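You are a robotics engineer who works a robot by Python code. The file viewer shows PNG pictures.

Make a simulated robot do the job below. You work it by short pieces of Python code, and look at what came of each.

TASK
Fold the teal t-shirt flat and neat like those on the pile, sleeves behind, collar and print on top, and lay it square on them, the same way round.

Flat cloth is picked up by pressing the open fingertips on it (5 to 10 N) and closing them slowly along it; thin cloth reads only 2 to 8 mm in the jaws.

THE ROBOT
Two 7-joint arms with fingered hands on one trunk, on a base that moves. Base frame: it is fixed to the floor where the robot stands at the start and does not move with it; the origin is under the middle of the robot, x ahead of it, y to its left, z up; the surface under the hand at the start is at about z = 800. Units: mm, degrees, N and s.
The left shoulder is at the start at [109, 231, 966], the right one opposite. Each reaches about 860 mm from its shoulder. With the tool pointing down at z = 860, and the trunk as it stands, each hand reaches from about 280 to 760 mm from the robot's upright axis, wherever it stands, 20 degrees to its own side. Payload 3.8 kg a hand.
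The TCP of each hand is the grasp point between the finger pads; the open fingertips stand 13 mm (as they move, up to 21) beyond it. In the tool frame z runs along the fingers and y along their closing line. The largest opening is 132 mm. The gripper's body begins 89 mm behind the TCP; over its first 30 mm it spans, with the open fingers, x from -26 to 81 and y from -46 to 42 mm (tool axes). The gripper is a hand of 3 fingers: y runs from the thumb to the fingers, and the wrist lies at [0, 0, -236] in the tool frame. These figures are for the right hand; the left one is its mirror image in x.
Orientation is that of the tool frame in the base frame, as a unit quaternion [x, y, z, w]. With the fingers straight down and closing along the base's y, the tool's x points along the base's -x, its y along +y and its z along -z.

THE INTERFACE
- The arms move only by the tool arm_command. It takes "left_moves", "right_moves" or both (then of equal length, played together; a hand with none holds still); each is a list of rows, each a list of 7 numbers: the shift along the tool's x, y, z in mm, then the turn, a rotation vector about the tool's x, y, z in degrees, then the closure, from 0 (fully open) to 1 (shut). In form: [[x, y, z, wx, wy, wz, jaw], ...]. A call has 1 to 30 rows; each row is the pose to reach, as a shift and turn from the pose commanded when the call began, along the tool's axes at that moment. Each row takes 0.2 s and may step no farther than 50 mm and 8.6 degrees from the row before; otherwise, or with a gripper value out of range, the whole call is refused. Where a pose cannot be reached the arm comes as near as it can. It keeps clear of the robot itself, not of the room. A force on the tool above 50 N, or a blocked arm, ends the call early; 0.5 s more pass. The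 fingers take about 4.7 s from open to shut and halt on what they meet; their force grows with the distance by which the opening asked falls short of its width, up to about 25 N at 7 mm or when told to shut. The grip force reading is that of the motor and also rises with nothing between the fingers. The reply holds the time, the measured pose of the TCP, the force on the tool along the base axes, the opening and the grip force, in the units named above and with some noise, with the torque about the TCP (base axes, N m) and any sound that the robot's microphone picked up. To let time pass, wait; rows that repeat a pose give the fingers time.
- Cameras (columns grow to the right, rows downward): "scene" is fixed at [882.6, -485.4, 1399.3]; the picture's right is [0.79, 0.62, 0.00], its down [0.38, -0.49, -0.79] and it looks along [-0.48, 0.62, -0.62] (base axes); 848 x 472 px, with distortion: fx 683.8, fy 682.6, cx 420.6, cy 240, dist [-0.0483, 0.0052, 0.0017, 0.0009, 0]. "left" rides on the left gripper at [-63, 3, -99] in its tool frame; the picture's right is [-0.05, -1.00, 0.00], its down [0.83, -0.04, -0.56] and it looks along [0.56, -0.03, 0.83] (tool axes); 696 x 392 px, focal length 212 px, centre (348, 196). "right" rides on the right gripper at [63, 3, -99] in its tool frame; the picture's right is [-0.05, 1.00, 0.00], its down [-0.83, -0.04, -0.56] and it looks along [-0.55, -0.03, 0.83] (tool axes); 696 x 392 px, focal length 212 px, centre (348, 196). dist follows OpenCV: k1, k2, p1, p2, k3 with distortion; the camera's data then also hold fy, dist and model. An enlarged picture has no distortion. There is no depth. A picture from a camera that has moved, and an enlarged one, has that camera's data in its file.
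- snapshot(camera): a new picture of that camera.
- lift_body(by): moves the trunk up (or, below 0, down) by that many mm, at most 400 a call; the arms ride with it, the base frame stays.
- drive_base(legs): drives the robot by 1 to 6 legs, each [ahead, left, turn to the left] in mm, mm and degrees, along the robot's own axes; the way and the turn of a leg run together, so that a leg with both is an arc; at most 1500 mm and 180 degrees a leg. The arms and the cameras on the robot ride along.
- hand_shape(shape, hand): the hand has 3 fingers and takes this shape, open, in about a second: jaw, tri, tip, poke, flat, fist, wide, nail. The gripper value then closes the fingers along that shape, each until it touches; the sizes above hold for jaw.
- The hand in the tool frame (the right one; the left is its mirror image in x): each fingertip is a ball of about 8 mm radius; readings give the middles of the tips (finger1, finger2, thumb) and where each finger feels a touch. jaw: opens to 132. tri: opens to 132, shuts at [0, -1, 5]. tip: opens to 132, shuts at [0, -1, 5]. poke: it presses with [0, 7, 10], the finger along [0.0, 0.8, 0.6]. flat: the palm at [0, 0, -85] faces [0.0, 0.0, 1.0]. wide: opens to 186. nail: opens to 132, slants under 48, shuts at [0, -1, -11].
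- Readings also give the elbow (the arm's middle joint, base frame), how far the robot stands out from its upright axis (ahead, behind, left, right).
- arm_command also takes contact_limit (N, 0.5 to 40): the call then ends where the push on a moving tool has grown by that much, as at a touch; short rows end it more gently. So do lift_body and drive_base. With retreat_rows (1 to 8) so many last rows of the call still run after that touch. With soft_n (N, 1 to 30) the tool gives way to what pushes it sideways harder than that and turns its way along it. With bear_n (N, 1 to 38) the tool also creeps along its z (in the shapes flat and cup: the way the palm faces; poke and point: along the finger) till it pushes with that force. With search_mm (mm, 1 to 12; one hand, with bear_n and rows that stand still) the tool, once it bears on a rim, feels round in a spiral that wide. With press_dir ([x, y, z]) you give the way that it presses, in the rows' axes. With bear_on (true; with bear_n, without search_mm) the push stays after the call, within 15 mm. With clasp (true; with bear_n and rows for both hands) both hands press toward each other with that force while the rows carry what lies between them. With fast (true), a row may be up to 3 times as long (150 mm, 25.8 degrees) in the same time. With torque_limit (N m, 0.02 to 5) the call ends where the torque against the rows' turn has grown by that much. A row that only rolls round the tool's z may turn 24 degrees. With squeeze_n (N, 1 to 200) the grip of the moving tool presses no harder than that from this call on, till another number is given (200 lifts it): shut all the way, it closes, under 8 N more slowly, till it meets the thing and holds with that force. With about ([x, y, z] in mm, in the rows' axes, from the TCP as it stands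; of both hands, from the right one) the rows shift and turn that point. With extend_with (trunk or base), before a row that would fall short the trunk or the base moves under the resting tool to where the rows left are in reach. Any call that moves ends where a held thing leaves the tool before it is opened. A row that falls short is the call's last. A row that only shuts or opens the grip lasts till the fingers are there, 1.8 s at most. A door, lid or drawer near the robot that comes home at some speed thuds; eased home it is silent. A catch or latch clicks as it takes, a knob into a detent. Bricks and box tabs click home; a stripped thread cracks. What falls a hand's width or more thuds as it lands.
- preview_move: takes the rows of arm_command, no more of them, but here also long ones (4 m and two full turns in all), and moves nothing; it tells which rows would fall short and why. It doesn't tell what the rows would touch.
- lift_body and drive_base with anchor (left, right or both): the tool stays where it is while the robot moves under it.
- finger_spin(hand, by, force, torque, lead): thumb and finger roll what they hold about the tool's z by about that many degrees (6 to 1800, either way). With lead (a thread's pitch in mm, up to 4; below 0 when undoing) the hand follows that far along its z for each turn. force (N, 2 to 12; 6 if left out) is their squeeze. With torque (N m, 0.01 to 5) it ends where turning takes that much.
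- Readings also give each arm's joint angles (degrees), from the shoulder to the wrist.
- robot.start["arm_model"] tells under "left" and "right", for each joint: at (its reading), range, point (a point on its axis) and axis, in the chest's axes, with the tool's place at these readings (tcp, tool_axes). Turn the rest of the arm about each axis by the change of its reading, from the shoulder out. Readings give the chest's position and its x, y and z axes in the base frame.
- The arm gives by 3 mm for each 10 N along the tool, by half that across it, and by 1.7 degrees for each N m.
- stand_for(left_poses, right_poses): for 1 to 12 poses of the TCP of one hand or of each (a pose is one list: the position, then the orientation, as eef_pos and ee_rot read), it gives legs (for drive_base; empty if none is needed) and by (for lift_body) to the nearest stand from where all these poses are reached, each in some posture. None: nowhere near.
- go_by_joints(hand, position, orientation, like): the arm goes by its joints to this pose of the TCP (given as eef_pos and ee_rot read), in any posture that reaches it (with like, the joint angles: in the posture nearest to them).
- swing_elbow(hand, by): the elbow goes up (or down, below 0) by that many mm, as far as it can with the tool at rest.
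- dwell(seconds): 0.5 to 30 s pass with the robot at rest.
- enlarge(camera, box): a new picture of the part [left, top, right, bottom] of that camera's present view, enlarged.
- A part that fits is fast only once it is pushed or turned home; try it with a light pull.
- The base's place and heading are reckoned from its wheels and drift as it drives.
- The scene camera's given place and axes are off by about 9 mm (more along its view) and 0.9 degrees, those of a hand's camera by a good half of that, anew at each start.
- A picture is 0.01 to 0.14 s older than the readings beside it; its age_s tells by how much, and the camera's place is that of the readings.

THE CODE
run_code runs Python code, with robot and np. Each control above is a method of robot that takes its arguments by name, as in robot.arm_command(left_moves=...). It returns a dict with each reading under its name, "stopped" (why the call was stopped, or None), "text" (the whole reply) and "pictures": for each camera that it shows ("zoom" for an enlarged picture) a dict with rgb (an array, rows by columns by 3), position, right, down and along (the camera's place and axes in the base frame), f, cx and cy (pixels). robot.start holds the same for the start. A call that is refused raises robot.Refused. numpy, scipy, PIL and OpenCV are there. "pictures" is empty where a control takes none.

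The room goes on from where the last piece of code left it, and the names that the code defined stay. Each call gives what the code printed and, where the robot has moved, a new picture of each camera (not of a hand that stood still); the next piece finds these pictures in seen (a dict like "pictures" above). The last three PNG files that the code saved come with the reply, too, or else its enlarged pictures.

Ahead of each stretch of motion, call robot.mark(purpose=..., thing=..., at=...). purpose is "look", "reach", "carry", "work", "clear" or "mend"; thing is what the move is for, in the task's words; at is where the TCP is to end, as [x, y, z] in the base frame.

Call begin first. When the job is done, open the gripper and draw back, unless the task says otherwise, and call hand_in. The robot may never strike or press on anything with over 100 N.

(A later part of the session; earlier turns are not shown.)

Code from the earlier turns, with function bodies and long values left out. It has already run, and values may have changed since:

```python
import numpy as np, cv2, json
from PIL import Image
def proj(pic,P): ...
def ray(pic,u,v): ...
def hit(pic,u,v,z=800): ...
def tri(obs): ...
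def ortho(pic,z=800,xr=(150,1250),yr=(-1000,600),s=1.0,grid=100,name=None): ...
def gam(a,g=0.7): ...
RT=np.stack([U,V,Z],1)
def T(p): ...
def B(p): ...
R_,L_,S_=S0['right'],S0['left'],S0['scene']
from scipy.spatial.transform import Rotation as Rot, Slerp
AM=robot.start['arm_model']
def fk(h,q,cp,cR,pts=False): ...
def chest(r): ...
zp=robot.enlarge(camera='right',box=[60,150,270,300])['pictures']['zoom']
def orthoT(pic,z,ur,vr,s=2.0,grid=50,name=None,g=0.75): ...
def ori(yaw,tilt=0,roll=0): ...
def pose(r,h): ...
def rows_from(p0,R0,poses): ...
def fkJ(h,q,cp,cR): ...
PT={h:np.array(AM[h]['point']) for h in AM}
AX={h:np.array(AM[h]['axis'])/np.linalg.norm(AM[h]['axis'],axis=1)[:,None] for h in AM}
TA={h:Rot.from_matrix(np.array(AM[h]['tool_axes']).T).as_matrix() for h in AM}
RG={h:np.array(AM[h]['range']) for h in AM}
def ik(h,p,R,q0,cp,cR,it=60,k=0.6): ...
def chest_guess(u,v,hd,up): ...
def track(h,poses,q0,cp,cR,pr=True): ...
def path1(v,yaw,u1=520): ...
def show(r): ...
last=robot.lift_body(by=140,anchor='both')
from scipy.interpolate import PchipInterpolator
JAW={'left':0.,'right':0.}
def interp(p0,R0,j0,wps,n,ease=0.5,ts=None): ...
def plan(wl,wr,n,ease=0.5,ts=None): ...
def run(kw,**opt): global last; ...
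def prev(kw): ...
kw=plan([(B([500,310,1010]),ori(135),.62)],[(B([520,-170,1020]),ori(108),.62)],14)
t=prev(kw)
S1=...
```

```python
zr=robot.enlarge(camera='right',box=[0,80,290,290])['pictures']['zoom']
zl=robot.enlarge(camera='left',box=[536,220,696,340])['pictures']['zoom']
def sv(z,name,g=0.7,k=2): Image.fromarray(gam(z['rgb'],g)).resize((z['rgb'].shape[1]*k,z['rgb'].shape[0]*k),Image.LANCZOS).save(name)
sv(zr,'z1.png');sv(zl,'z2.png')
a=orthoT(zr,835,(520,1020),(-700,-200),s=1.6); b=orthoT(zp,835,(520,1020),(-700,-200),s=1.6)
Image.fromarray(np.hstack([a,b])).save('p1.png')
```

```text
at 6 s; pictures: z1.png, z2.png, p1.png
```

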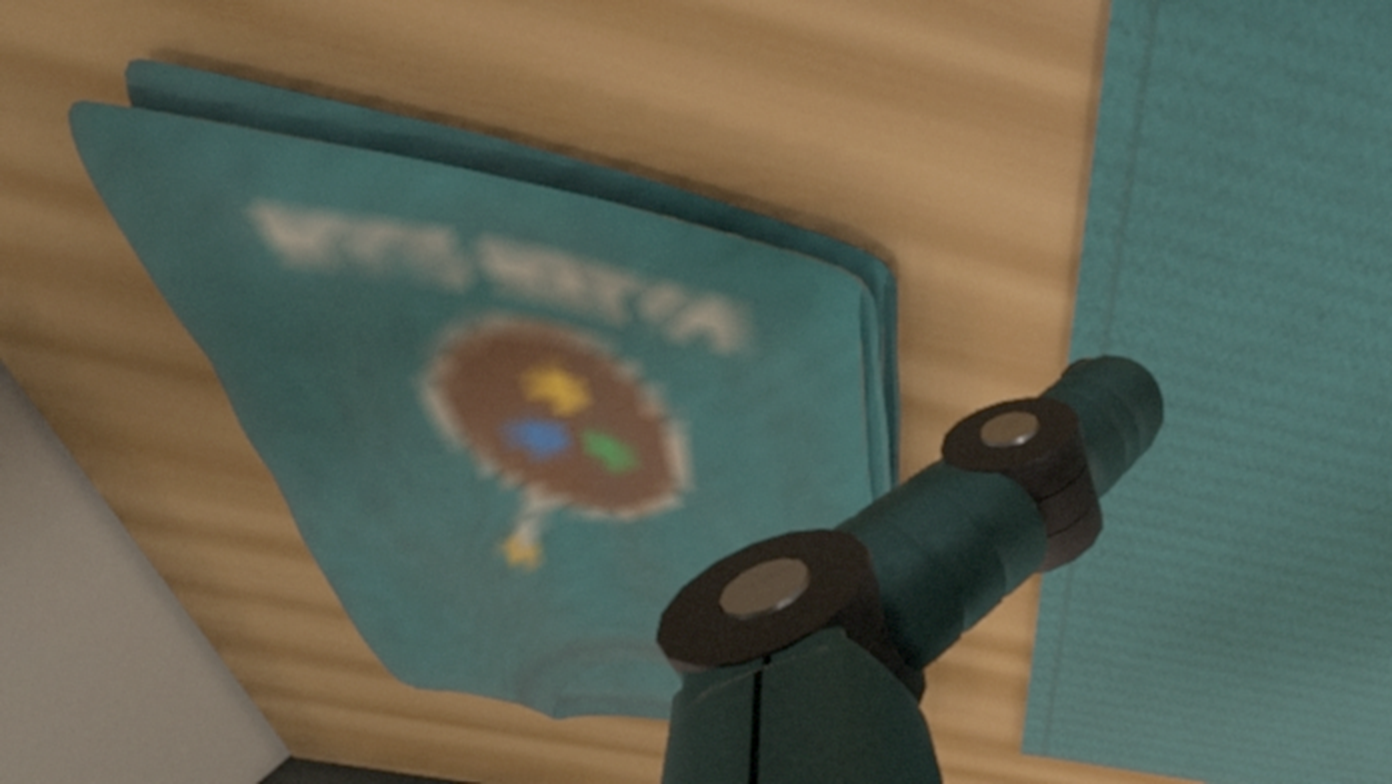

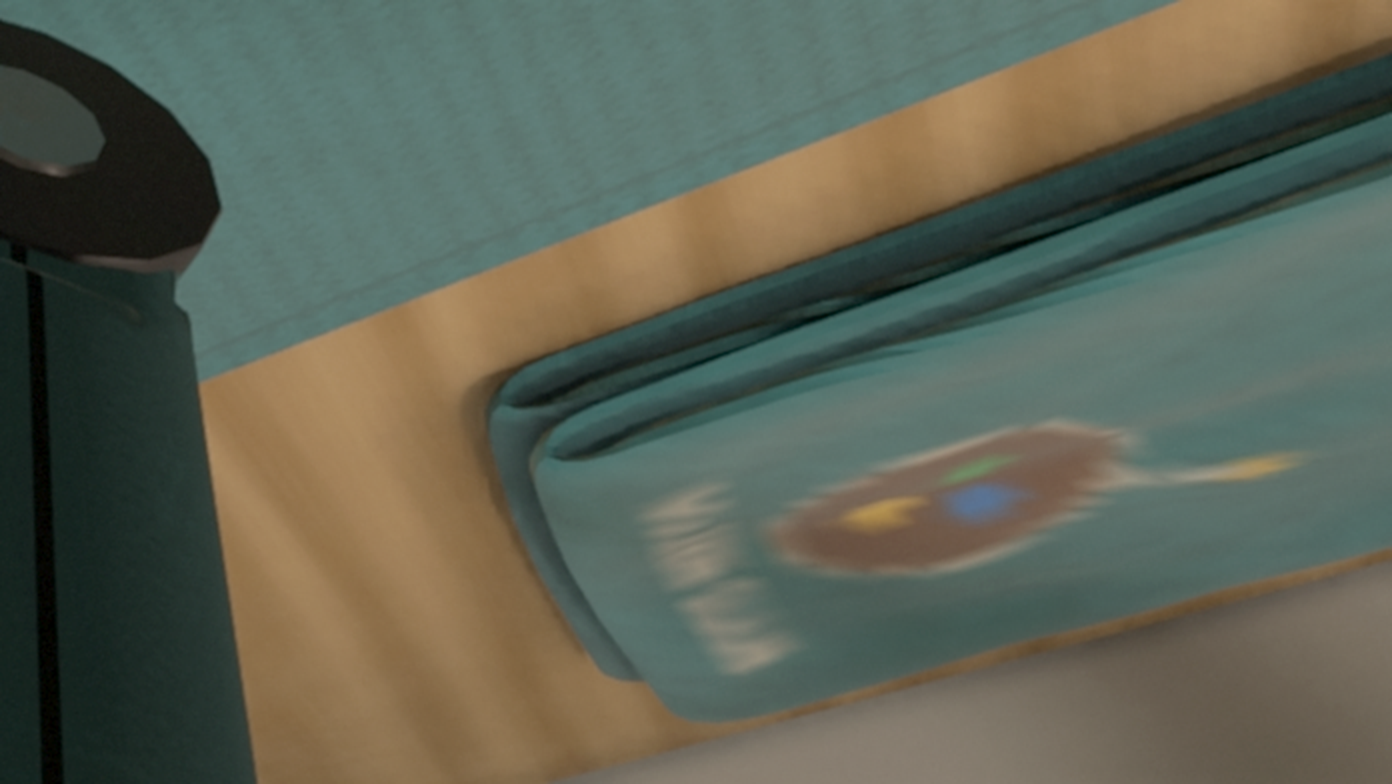

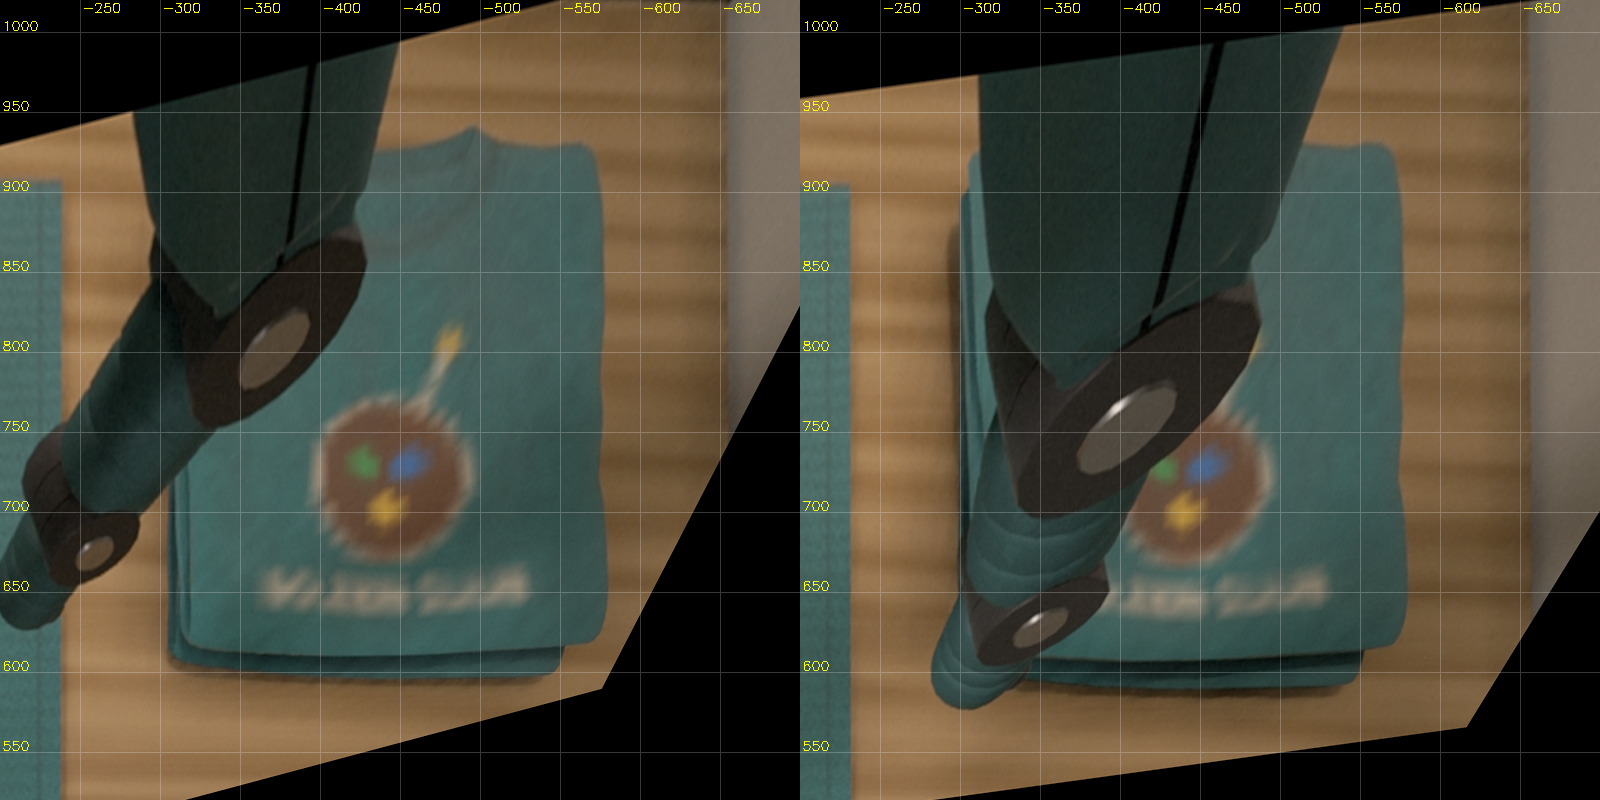

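```python
X,e=tri([(zr,557/2,390/2),(zp,717/2,373/2),(zl,880/2,513/2)]);print(T(X),e)
X,e=tri([(zr,538/2,437/2),(zp,705/2,425/2),(zl,985/2,502/2)]);print(T(X),e)
X,e=tri([(zr,72/2,108/2),(zp,247/2,163/2),(zl,690/2,718/2)]);print(T(X),e)
def dots(pic):
    a=pic['rgb'].astype(int);out={}
    for n,m in dict(blue=(a[...,2]>a[...,1]+20)&(a[...,2]>a[...,0]+35),green=(a[...,1]>a[...,2]+28)&(a[...,1]>a[...,0]+30)).items():
        k,l,st,c=cv2.connectedComponentsWithStats(m.astype(np.uint8))
        if k>1: i=1+np.argmax(st[1:,4]); out[n]=(c[i],st[i,4])
    return out
for nm,pic in (('scene',S_),('r0',R_),('l1',S1['left'])):
    print(nm,{n:(c,T(hit(pic,*c,802))) for n,(c,ar) in dots(pic).items()})
print('hem',T(hit(S1['right'],302,54.5,802)),T(hit(S1['right'],274.5,280,802)))
kw=plan([(B([584,392,850]),ori(180),.62)],[(B([584,-215,850]),ori(180),.62)],13)
t=prev(kw)
if 'would fall short' not in t:
    run(kw); S2=last['pictures']
    orthoT(S2['left'],802,(400,800),(100,550),name='p1.png'); orthoT(S2['right'],802,(400,800),(-350,100),name='p2.png')
```

```text
[ 705.9 -448.3  824.2] [array([ 2.1, -4.7]), array([ 2. , -3.1]), array([15.3,  4.8])]
[ 734.4 -461.   825.7] [array([ 2.2, -3.7]), array([ 1.7, -3.6]), array([15.3,  5. ])]
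[ 622.3 -579.1  826.5] [array([ 3.6, -5.6]), array([ 2.5, -4.7]), array([14.1,  5.2])]
Traceback (most recent call last):
  File "code11", line 11, in <module>
    for nm,pic in (('scene',S_),('r0',R_),('l1',S1['left'])):
                                                ~~^^^^^^^^
KeyError: 'left'
at 6 s; pictures: none, as the robot has not moved
```

```python
print(S1.keys())
def snap(c): return robot.snapshot(camera=c)['pictures'][c]
def snaps(): return {c:snap(c) for c in ('scene','left','right')}
S1=snaps()
for nm,pic in (('scene',S_),('r0',R_),('l1',S1['left'])):
    print(nm,{n:(c,T(hit(pic,*c,802))) for n,(c,ar) in dots(pic).items()})
print('hem',T(hit(S1['right'],302,54.5,802)),T(hit(S1['right'],274.5,280,802)))
kw=plan([(B([584,392,850]),ori(180),.62)],[(B([584,-215,850]),ori(180),.62)],15,ease=0.4)
t=prev(kw)
if 'would fall short' not in t:
    run(kw); S2=snaps()
    orthoT(S2['left'],802,(400,800),(100,550),name='p1.png'); orthoT(S2['right'],802,(400,800),(-350,100),name='p2.png')
```

```text
dict_keys([])
scene {'blue': (array([632.3, 373.1]), array([729.7, 204. , 802. ])), 'green': (array([608.9, 357. ]), array([697.1, 204. , 802. ]))}
r0 {'blue': (array([167.1, 230.7]), array([ 762.4, -486.3,  802. ])), 'green': (array([458.5, 241.4]), array([703.9, 208.4, 802. ]))}
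l1 {'blue': (array([553.5,  35.2]), array([732.5, 212.7, 802. ])), 'green': (array([524.6,  56.7]), array([700.8, 213. , 802. ]))}
hem [ 475.  -241.5  802. ] [ 951.6 -241.5  802. ]
every row is in reach
left fingertips at the last pose, as now bent (base frame): [[619.0, 296.0, 846.0], [614.0, 273.0, 846.0], [674.0, 274.0, 848.0]]
right fingertips at the last pose, as now bent (base frame): [[501.0, -324.0, 845.0], [506.0, -300.0, 845.0], [566.0, -323.0, 846.0]]
t 9.4 stopped None
left T [583.9 392.2 850.2] z_tool [-0.0, 0.0, -1.0] y_tool [-1.0, -0.0, 0.0] F [0.2 0.1 0. ] gap 49.5 grip 0.1
    q [114.5, 58.3, -93.4, 61.8, -74.6, 79.8, 16.0] elbow [ 292.9  444.8 1131.9] tips [[-11.5, 32.7, 5.0], [11.9, 33.3, 4.7], [-0.1, -33.6, 3.7]]
right T [ 584.1 -215.4  850. ] z_tool [-0.0, -0.01, -1.0] y_tool [-1.0, -0.0, 0.0] F [-0.1 -0.   0. ] gap 48.5 grip 0.2
    q [115.6, 80.0, -96.3, 96.4, 101.7, -74.8, -131.1] elbow [ 373.6 -412.8 1159.9] tips [[12.2, 33.0, 4.3], [-12.1, 32.8, 5.0], [-0.1, -33.9, 3.2]]
{"left joints allow a turn about the tool's z of": [190.0, -160.0], "right joints allow a turn about the tool's z of": [310.0, -40.0], 'trunk travel left (down, up)': [-386.0, 96.0], 'robot x, y, heading': [-1.0, 3.2, 0.1], 'stands out': [720.0, 280.0, 460.0, 550.0], 'chest position': [38.6, -0.1, 1084.9], 'chest axes': [[0.9013, 0.0, -0.4331], [0.0, 1.0, 0.0], [0.4331, 0.0, 0.9013]]}
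at 9 s; pictures: scene, right, left, p1.png, p2.png
```

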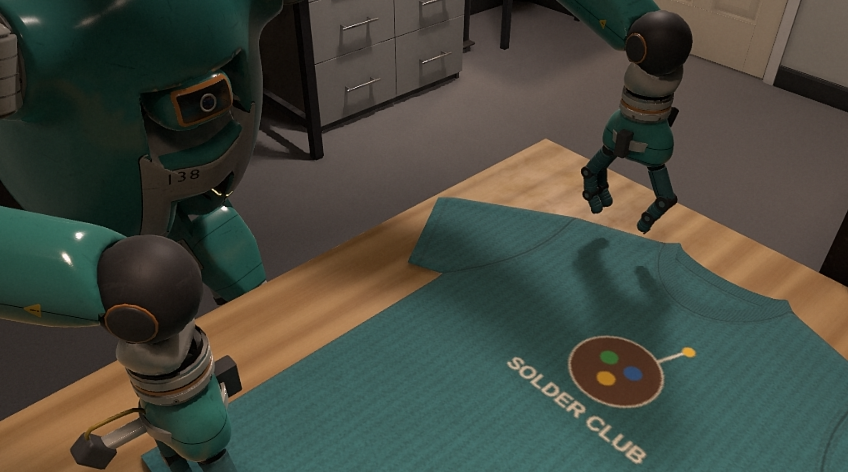

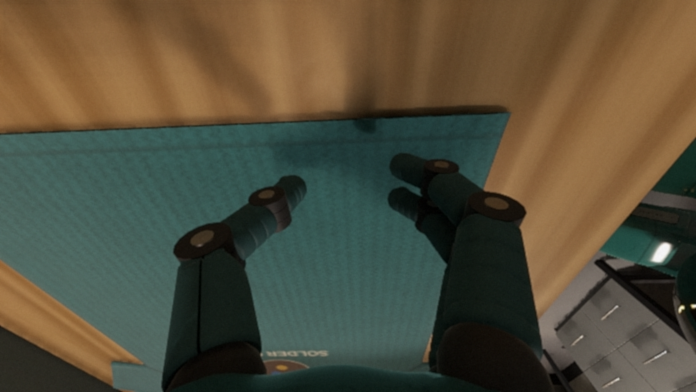

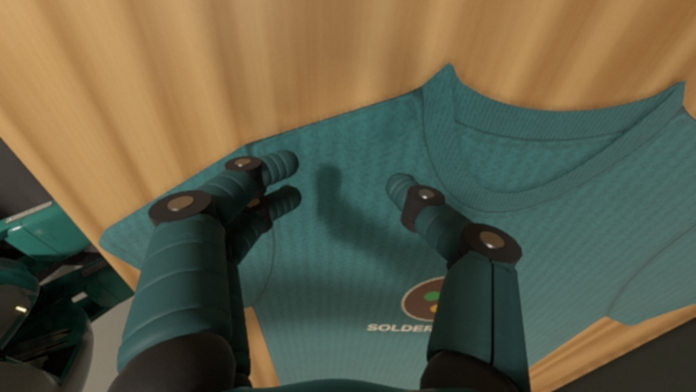

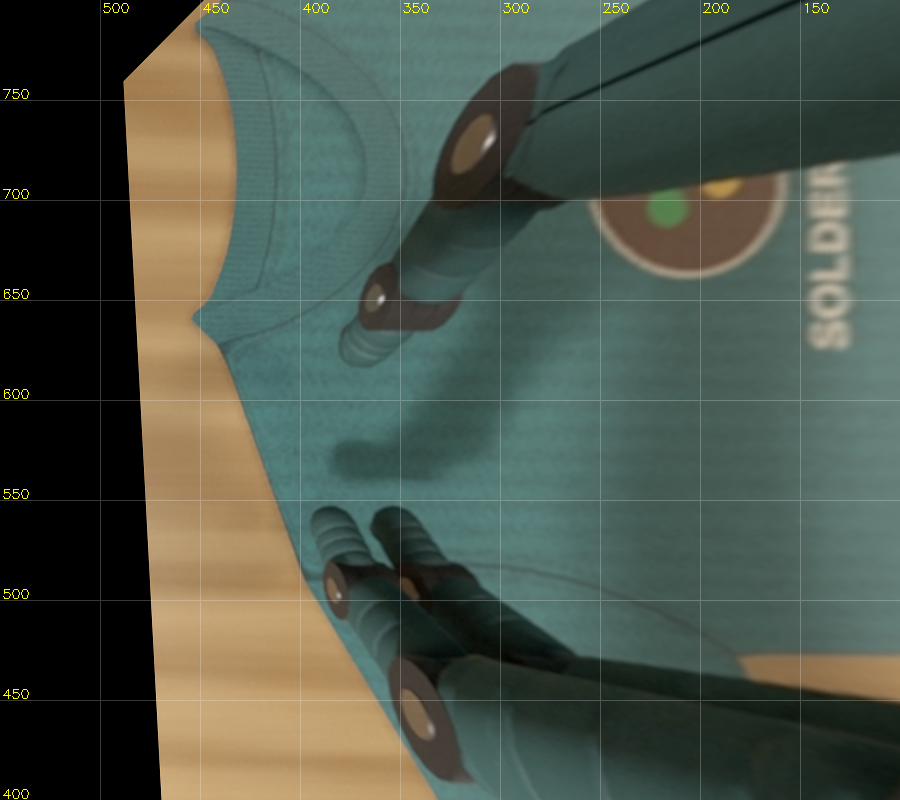

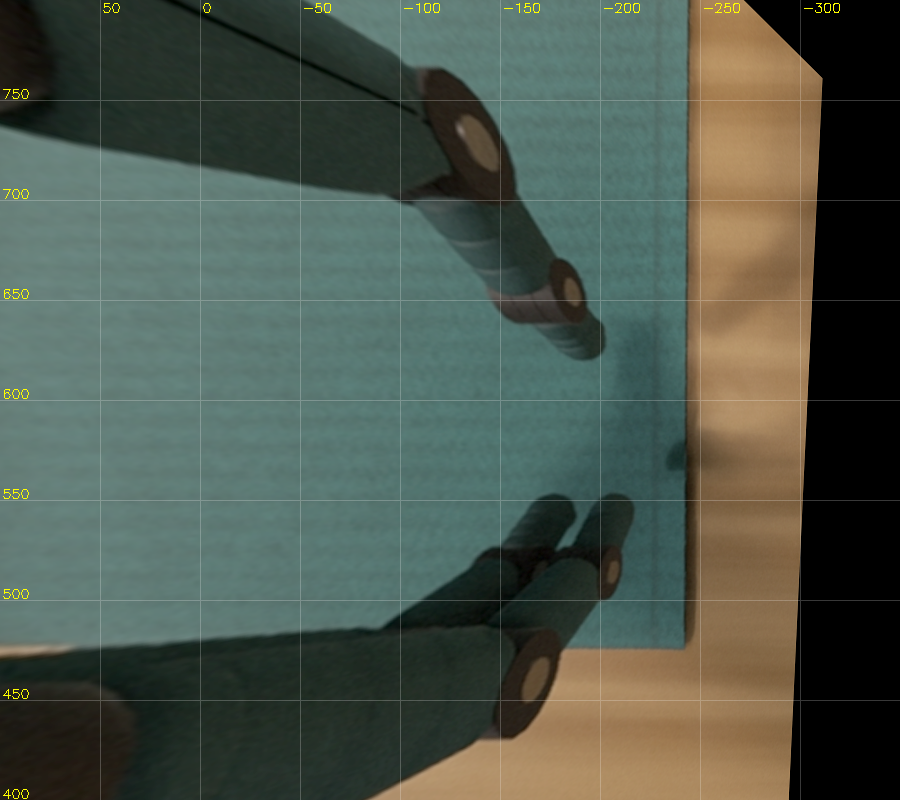

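```python
robot.mark(purpose='reach',thing='teal t-shirt',at=B([584,-216,815]).tolist())
kw=plan([(B([584,392,824]),ori(180),.68)],[(B([584,-216,824]),ori(180),.68)],4)
run(kw)
still=[[0,0,0,0,0,0,.68]]*6
run(dict(left_moves=still,right_moves=still),bear_n=7)
print(last['text'])
```

```text
t 10.7 stopped None
left T [584.8 392.1 824.8] z_tool [-0.0, 0.0, -1.0] y_tool [-1.0, 0.0, 0.0] F [-0.2  0.3 -0.3] gap 41.0 grip 0.1
    q [111.9, 57.0, -93.8, 61.0, -75.1, 77.1, 15.7] elbow [ 296.2  443.3 1120. ] tips [[-12.3, 28.6, 6.0], [12.1, 28.8, 6.4], [0.8, -30.7, 4.2]]
right T [ 584.1 -215.6  824.3] z_tool [0.0, 0.0, -1.0] y_tool [-1.0, -0.0, -0.0] F [0.1 0.  0.2] gap 42.8 grip 0.1
    q [113.9, 78.9, -99.0, 96.0, 101.0, -70.4, -131.1] elbow [ 377.2 -410.1 1155. ] tips [[12.4, 29.7, 4.7], [-12.7, 29.0, 4.5], [0.2, -29.9, 4.3]]
{"left joints allow a turn about the tool's z of": [180.0, -160.0], "right joints allow a turn about the tool's z of": [310.0, -40.0], 'trunk travel left (down, up)': [-386.0, 96.0], 'robot x, y, heading': [-1.0, 3.2, 0.1], 'stands out': [720.0, 280.0, 450.0, 550.0], 'chest position': [38.0, -0.0, 1086.5], 'chest axes': [[0.9027, 0.0, -0.4302], [0.0, 1.0, 0.0], [0.4302, 0.0, 0.9027]]}
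t 12.4 stopped None
left T [583.9 392.4 812.7] z_tool [0.0, 0.0, -1.0] y_tool [-1.0, -0.0, 0.0] F [-0.8  0.7  9.6] gap 41.3 grip 0.1
    q [110.6, 56.4, -93.8, 60.3, -75.4, 76.0, 15.5] elbow [ 297.5  441.5 1112.9] tips [[-12.5, 29.5, 5.6], [11.8, 28.8, 4.5], [0.8, -30.7, 4.2]]
right T [ 583.8 -215.4  816. ] z_tool [-0.0, 0.0, -1.0] y_tool [-1.0, -0.0, 0.0] F [-0.6 -1.1  8.5] gap 42.1 grip 0.0
    q [112.9, 78.3, -99.0, 95.5, 100.7, -69.6, -131.1] elbow [ 378.9 -409.  1150. ] tips [[12.4, 29.7, 4.7], [-12.7, 29.0, 4.5], [0.2, -29.9, 4.3]]
{"left joints allow a turn about the tool's z of": [180.0, -160.0], "right joints allow a turn about the tool's z of": [310.0, -40.0], 'trunk travel left (down, up)': [-386.0, 96.0], 'robot x, y, heading': [-1.0, 3.2, 0.1], 'stands out': [720.0, 280.0, 450.0, 550.0], 'chest position': [36.6, -0.2, 1086.6], 'chest axes': [[0.9033, 0.0, -0.4289], [0.0, 1.0, 0.0], [0.4289, 0.0, 0.9033]]}
time_s: 12.4
left_eef_pos: [645.6, 279.4, 812.7]
left_ee_rot: [-0.64, 0.768, 0.0, 0.0]
left_ft_force: [-0.7, 0.8, 9.6]
left_mean force: [-0.21, 0.49, 3.03]
left_moment: [0.02, 0.08, 0.01]
left_finger_gap: 41.3
left_gripper_force: 0.1
left_shape: jaw
left_fingertips: [[-12.5, 29.5, 5.6], [11.8, 28.8, 4.5], [0.8, -30.7, 4.2]]
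left_joint angles: [110.6, 56.4, -93.8, 60.3, -75.4, 76.0, 15.5]
left_elbow: [373.0, 379.9, 1112.9]
right_eef_pos: [534.8, -318.2, 816.0]
right_ee_rot: [-0.641, 0.768, 0.001, 0.001]
right_ft_force: [-0.8, -1.0, 8.5]
right_mean force: [-0.49, -0.62, 4.05]
right_moment: [0.01, 0.06, 0.02]
right_finger_gap: 42.1
right_gripper_force: 0.0
right_shape: jaw
right_fingertips: [[12.4, 29.7, 4.7], [-12.7, 29.0, 4.5], [0.2, -29.9, 4.3]]
right_joint angles: [112.9, 78.3, -99.0, 95.5, 100.7, -69.6, -131.1]
right_elbow: [298.0, -471.2, 1150.0]
left joints allow a turn about the tool's z of: [180.0, -160.0]
right joints allow a turn about the tool's z of: [310.0, -40.0]
trunk travel left (down, up): [-386.0, 96.0]
robot x, y, heading: [-1.0, 3.2, 0.1]
stands out: [720.0, 280.0, 450.0, 550.0]
chest position: [36.6, -0.2, 1086.6]
chest axes: [[0.9033, 0.0, -0.4289], [0.0, 1.0, 0.0], [0.4289, 0.0, 0.9033]]
at 12 s; pictures: scene, right, left
```

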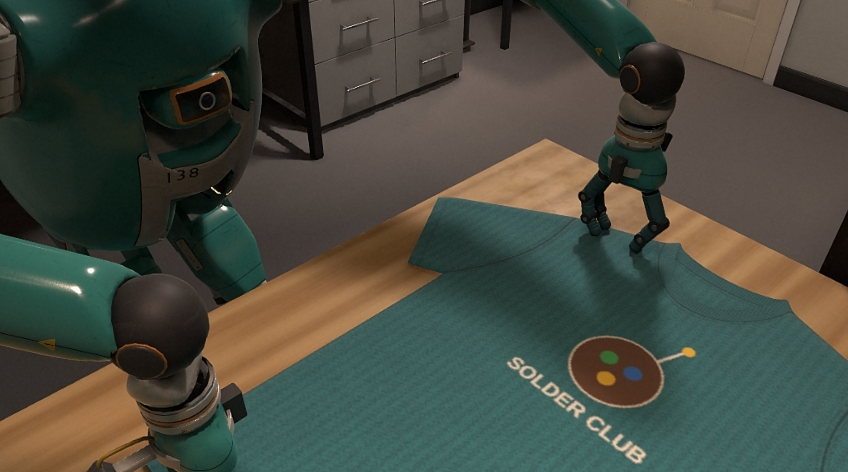

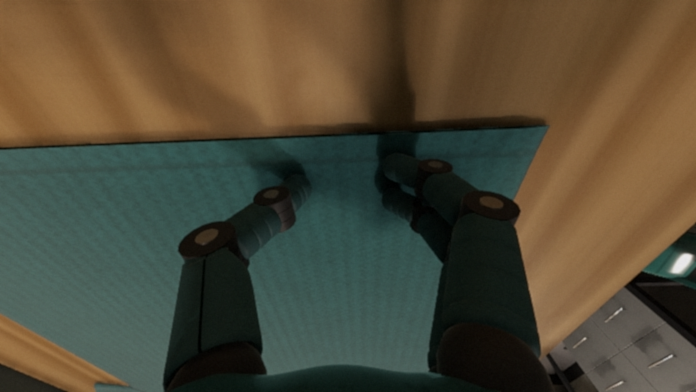

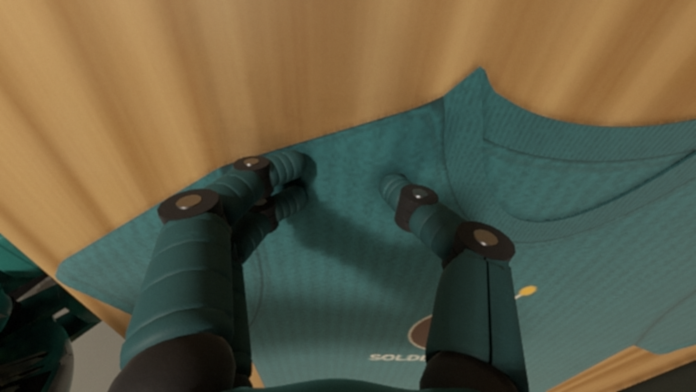

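```python
robot.mark(purpose='work',thing='teal t-shirt',at=B([584,-216,815]).tolist())
rows=[[0,0,0,0,0,0,float(j)] for j in np.linspace(.68,1,11)[1:]]+[[0,0,0,0,0,0,1.]]*2
run(dict(left_moves=rows,right_moves=rows),bear_n=7)
zl=robot.enlarge(camera='left',box=[230,110,470,260])['pictures']['zoom']; sv(zl,'z1.png',.6,1)
zr_=robot.enlarge(camera='right',box=[230,110,470,260])['pictures']['zoom']; sv(zr_,'z2.png',.6,1)
zs=robot.enlarge(camera='scene',box=[530,170,710,290])['pictures']['zoom']; sv(zs,'z3.png',.6,1)
```

```text
t 18.9 stopped None
left T [584.2 391.4 810.5] z_tool [0.0, -0.0, -1.0] y_tool [-1.0, -0.0, -0.0] F [-0.4  0.3  6.5] gap 9.2 grip 25.1
    q [110.5, 56.5, -93.7, 60.7, -75.6, 75.7, 15.8] elbow [ 297.4  442.7 1112.9] tips [[-12.5, 8.9, 2.9], [12.5, 8.7, 2.4], [-0.5, -7.2, 1.8]]
right T [ 584.5 -215.3  815.6] z_tool [0.01, 0.0, -1.0] y_tool [-1.0, -0.0, -0.01] F [1.  0.8 5.6] gap 0.0 grip 24.8
    q [112.6, 78.5, -98.6, 95.7, 100.3, -69.4, -130.9] elbow [ 378.8 -409.8 1150.1] tips [[12.1, 0.6, 4.1], [-12.0, -0.3, 4.3], [-0.2, -1.0, 2.6]]
{"left joints allow a turn about the tool's z of": [180.0, -160.0], "right joints allow a turn about the tool's z of": [300.0, -40.0], 'trunk travel left (down, up)': [-386.0, 96.0], 'robot x, y, heading': [-1.0, 3.2, 0.1], 'stands out': [710.0, 280.0, 450.0, 550.0], 'chest position': [37.2, -0.1, 1086.7], 'chest axes': [[0.903, 0.0, -0.4296], [0.0, 1.0, 0.0], [0.4296, 0.0, 0.903]]}
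at 19 s; pictures: scene, right, left, z1.png, z2.png, z3.png
```

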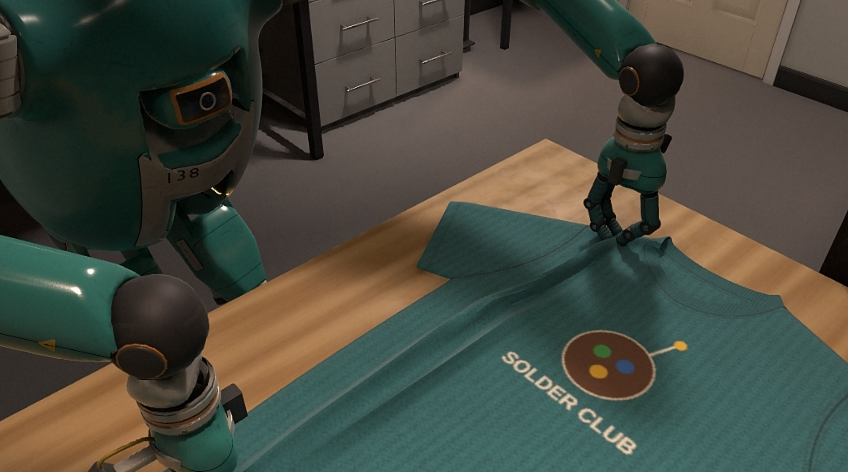

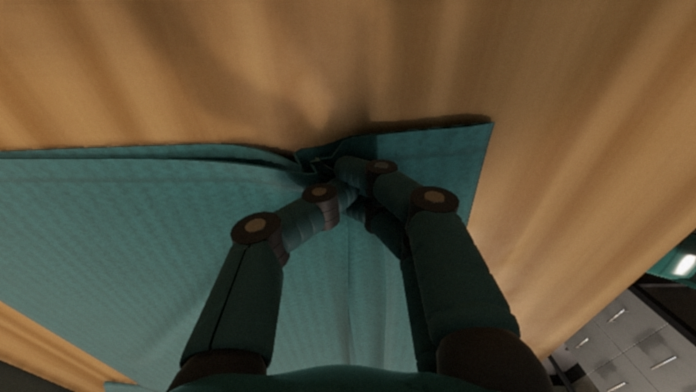

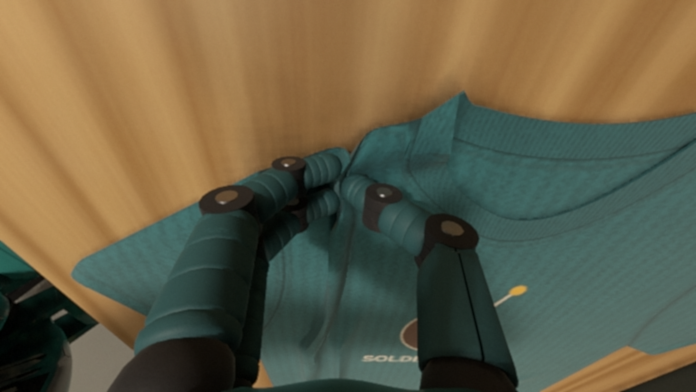

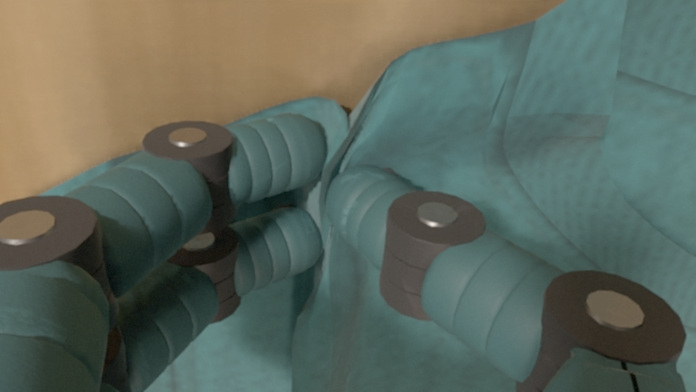

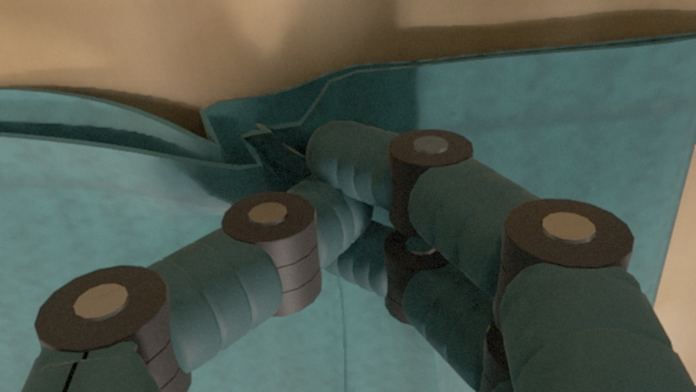

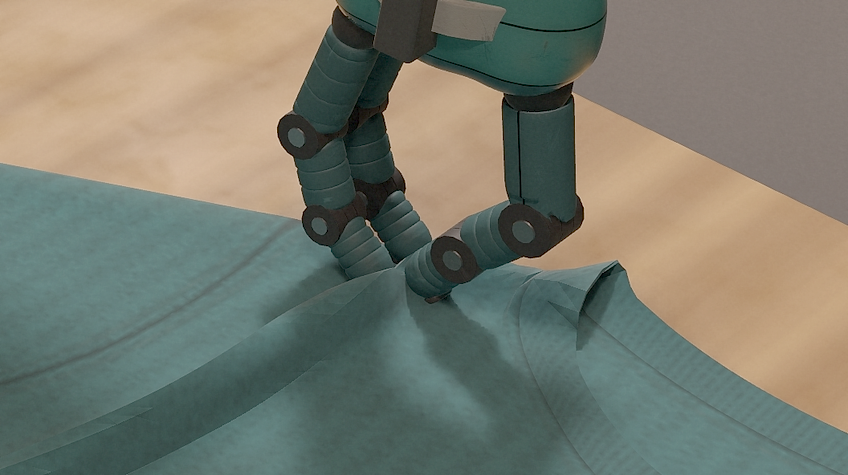

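```python
robot.mark(purpose='work',thing='teal t-shirt',at=B([584,-216,865]).tolist())
kw=plan([(B([584,392,862]),ori(180),1)],[(B([584,-216,865]),ori(180),1)],6)
run(kw)
def zooms(lb=[200,80,500,280],rb=[200,80,500,280],sb=None,k=2):
    if lb: sv(robot.enlarge(camera='left',box=lb)['pictures']['zoom'],'z1.png',.6,k)
    if rb: sv(robot.enlarge(camera='right',box=rb)['pictures']['zoom'],'z2.png',.6,k)
    if sb: sv(robot.enlarge(camera='scene',box=sb)['pictures']['zoom'],'z3.png',.6,1)
zooms()
```

```text
t 20.5 stopped None
left T [584.2 392.1 858. ] z_tool [-0.0, 0.0, -1.0] y_tool [-1.0, 0.0, 0.0] F [ 0.5 -0.7 -0.7] gap 8.6 grip 24.8
    q [114.5, 58.3, -92.6, 61.5, -74.9, 80.6, 15.8] elbow [ 292.9  444.9 1135.1] tips [[-12.5, 8.9, 2.9], [12.5, 8.7, 2.4], [-0.5, -7.2, 1.8]]
right T [ 583.7 -216.3  862.5] z_tool [-0.0, -0.0, -1.0] y_tool [-1.0, 0.01, 0.0] F [-0.   0.6 -0.1] gap 0.0 grip 24.9
    q [116.3, 80.4, -95.8, 96.2, 102.5, -76.2, -130.9] elbow [ 371.7 -414.1 1164.9] tips [[11.8, -1.4, 3.7], [-12.0, -0.3, 4.3], [-0.4, 0.2, 1.1]]
{"left joints allow a turn about the tool's z of": [180.0, -160.0], "right joints allow a turn about the tool's z of": [310.0, -40.0], 'trunk travel left (down, up)': [-386.0, 96.0], 'robot x, y, heading': [-1.0, 3.2, 0.1], 'stands out': [710.0, 280.0, 460.0, 550.0], 'chest position': [37.8, 0.0, 1086.4], 'chest axes': [[0.9027, 0.0, -0.4303], [0.0, 1.0, 0.0], [0.4303, 0.0, 0.9027]]}
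at 21 s; pictures: scene, right, left, z1.png, z2.png
```

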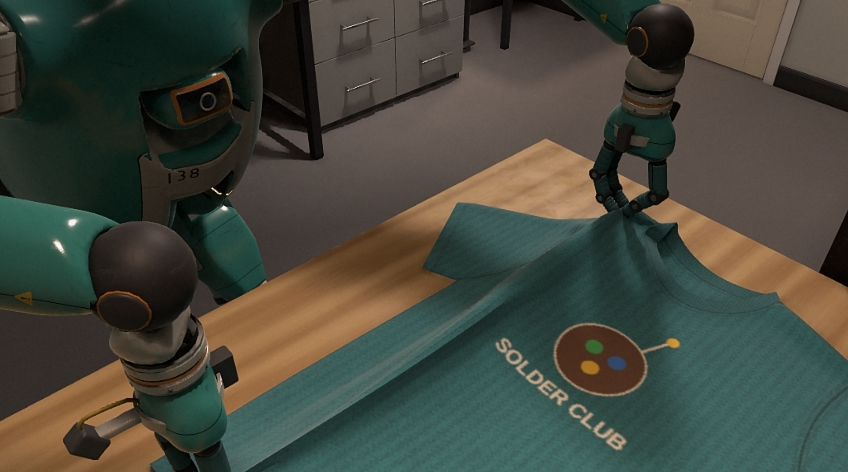

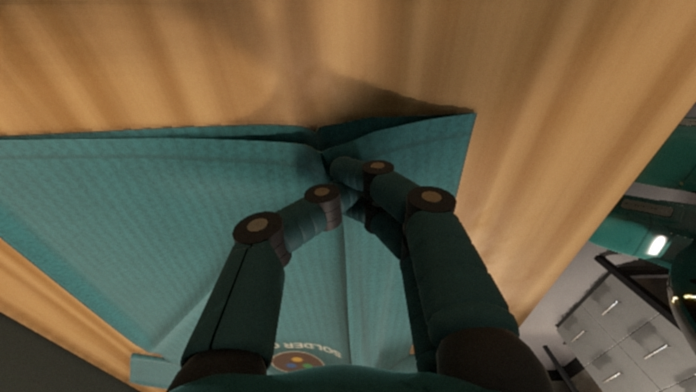

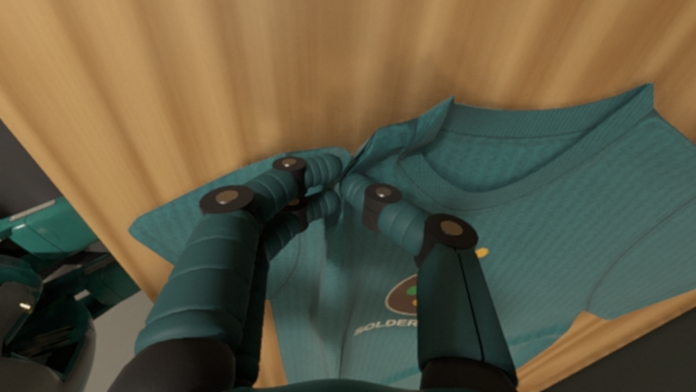

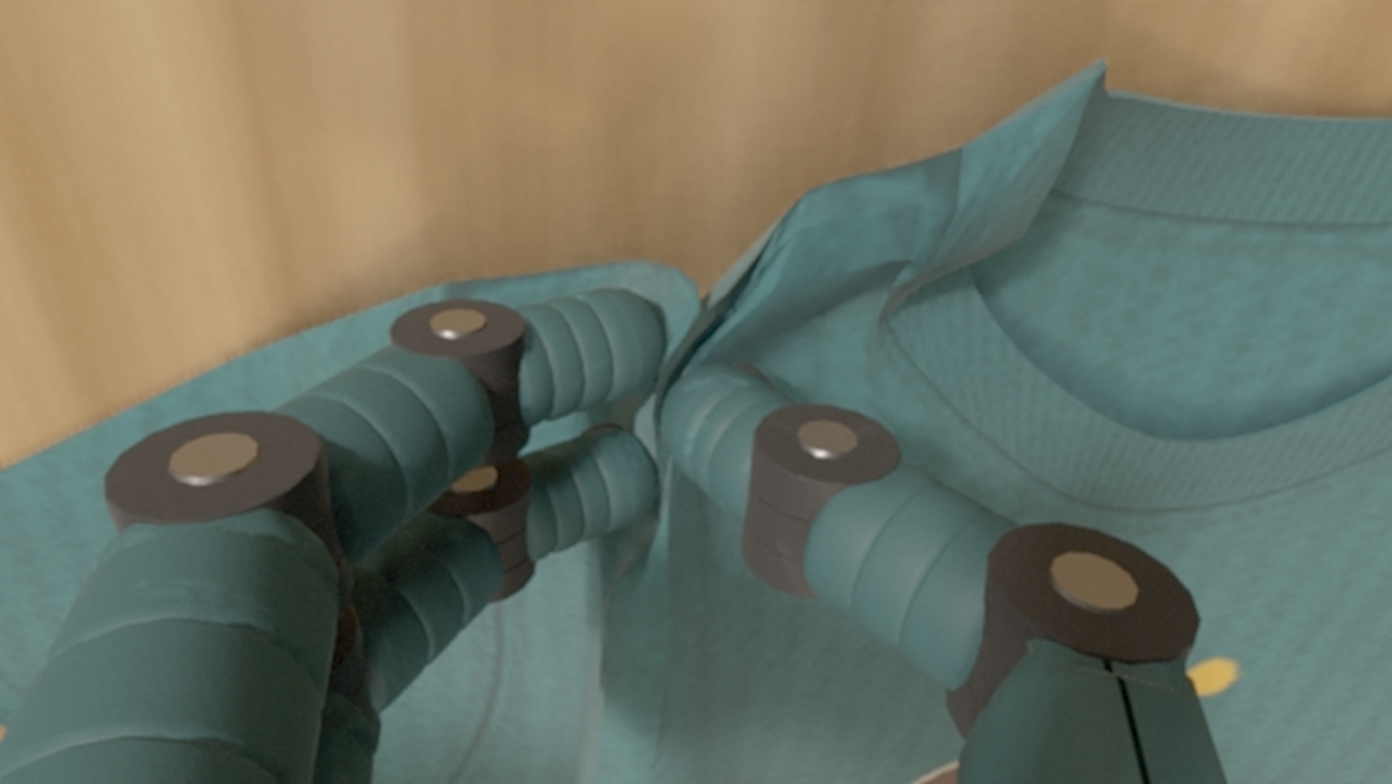

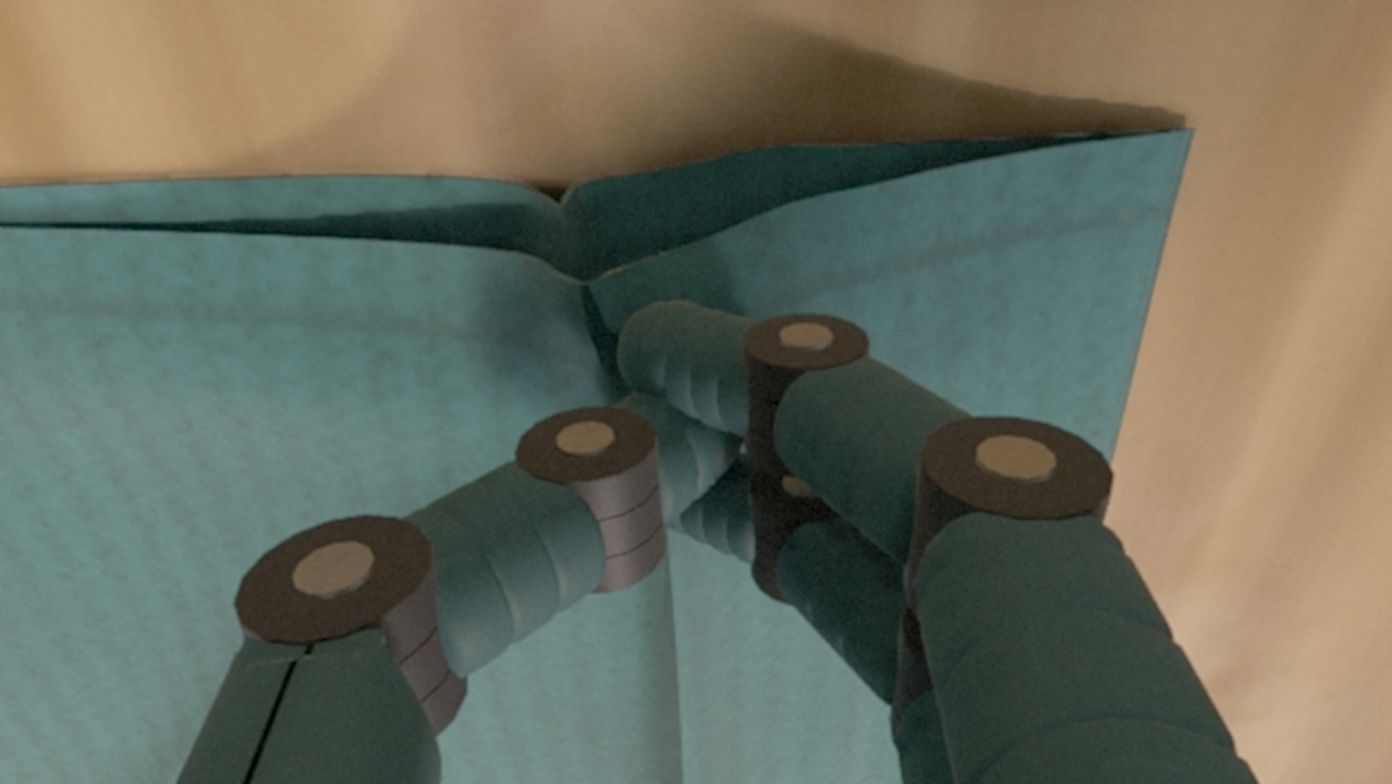

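```python
S3=snaps()
sv(robot.enlarge(camera='scene',box=[120,350,360,472])['pictures']['zoom'],'z3.png',.6,2)
sv(robot.enlarge(camera='right',box=[285,120,405,230])['pictures']['zoom'],'z2.png',.5,2)
sv(robot.enlarge(camera='scene',box=[400,170,800,400])['pictures']['zoom'],'z1.png',.6,2)
p,R=pose(last,'right'); print(proj(S3['scene'],p+R@[0,0,13]), proj(S3['scene'],B([584,-216,803])),proj(S3['scene'],B([584,-100,850])),proj(S3['scene'],B([584,-100,820])))
p,R=pose(last,'left'); print(proj(S3['scene'],p+R@[0,0,4]))
```

```text
[231.  481.5] [240.2 509.1] [335.6 412.7] [338.  431.2]
[630.9 215.2]
at 21 s; pictures: z3.png, z2.png, z1.png
```

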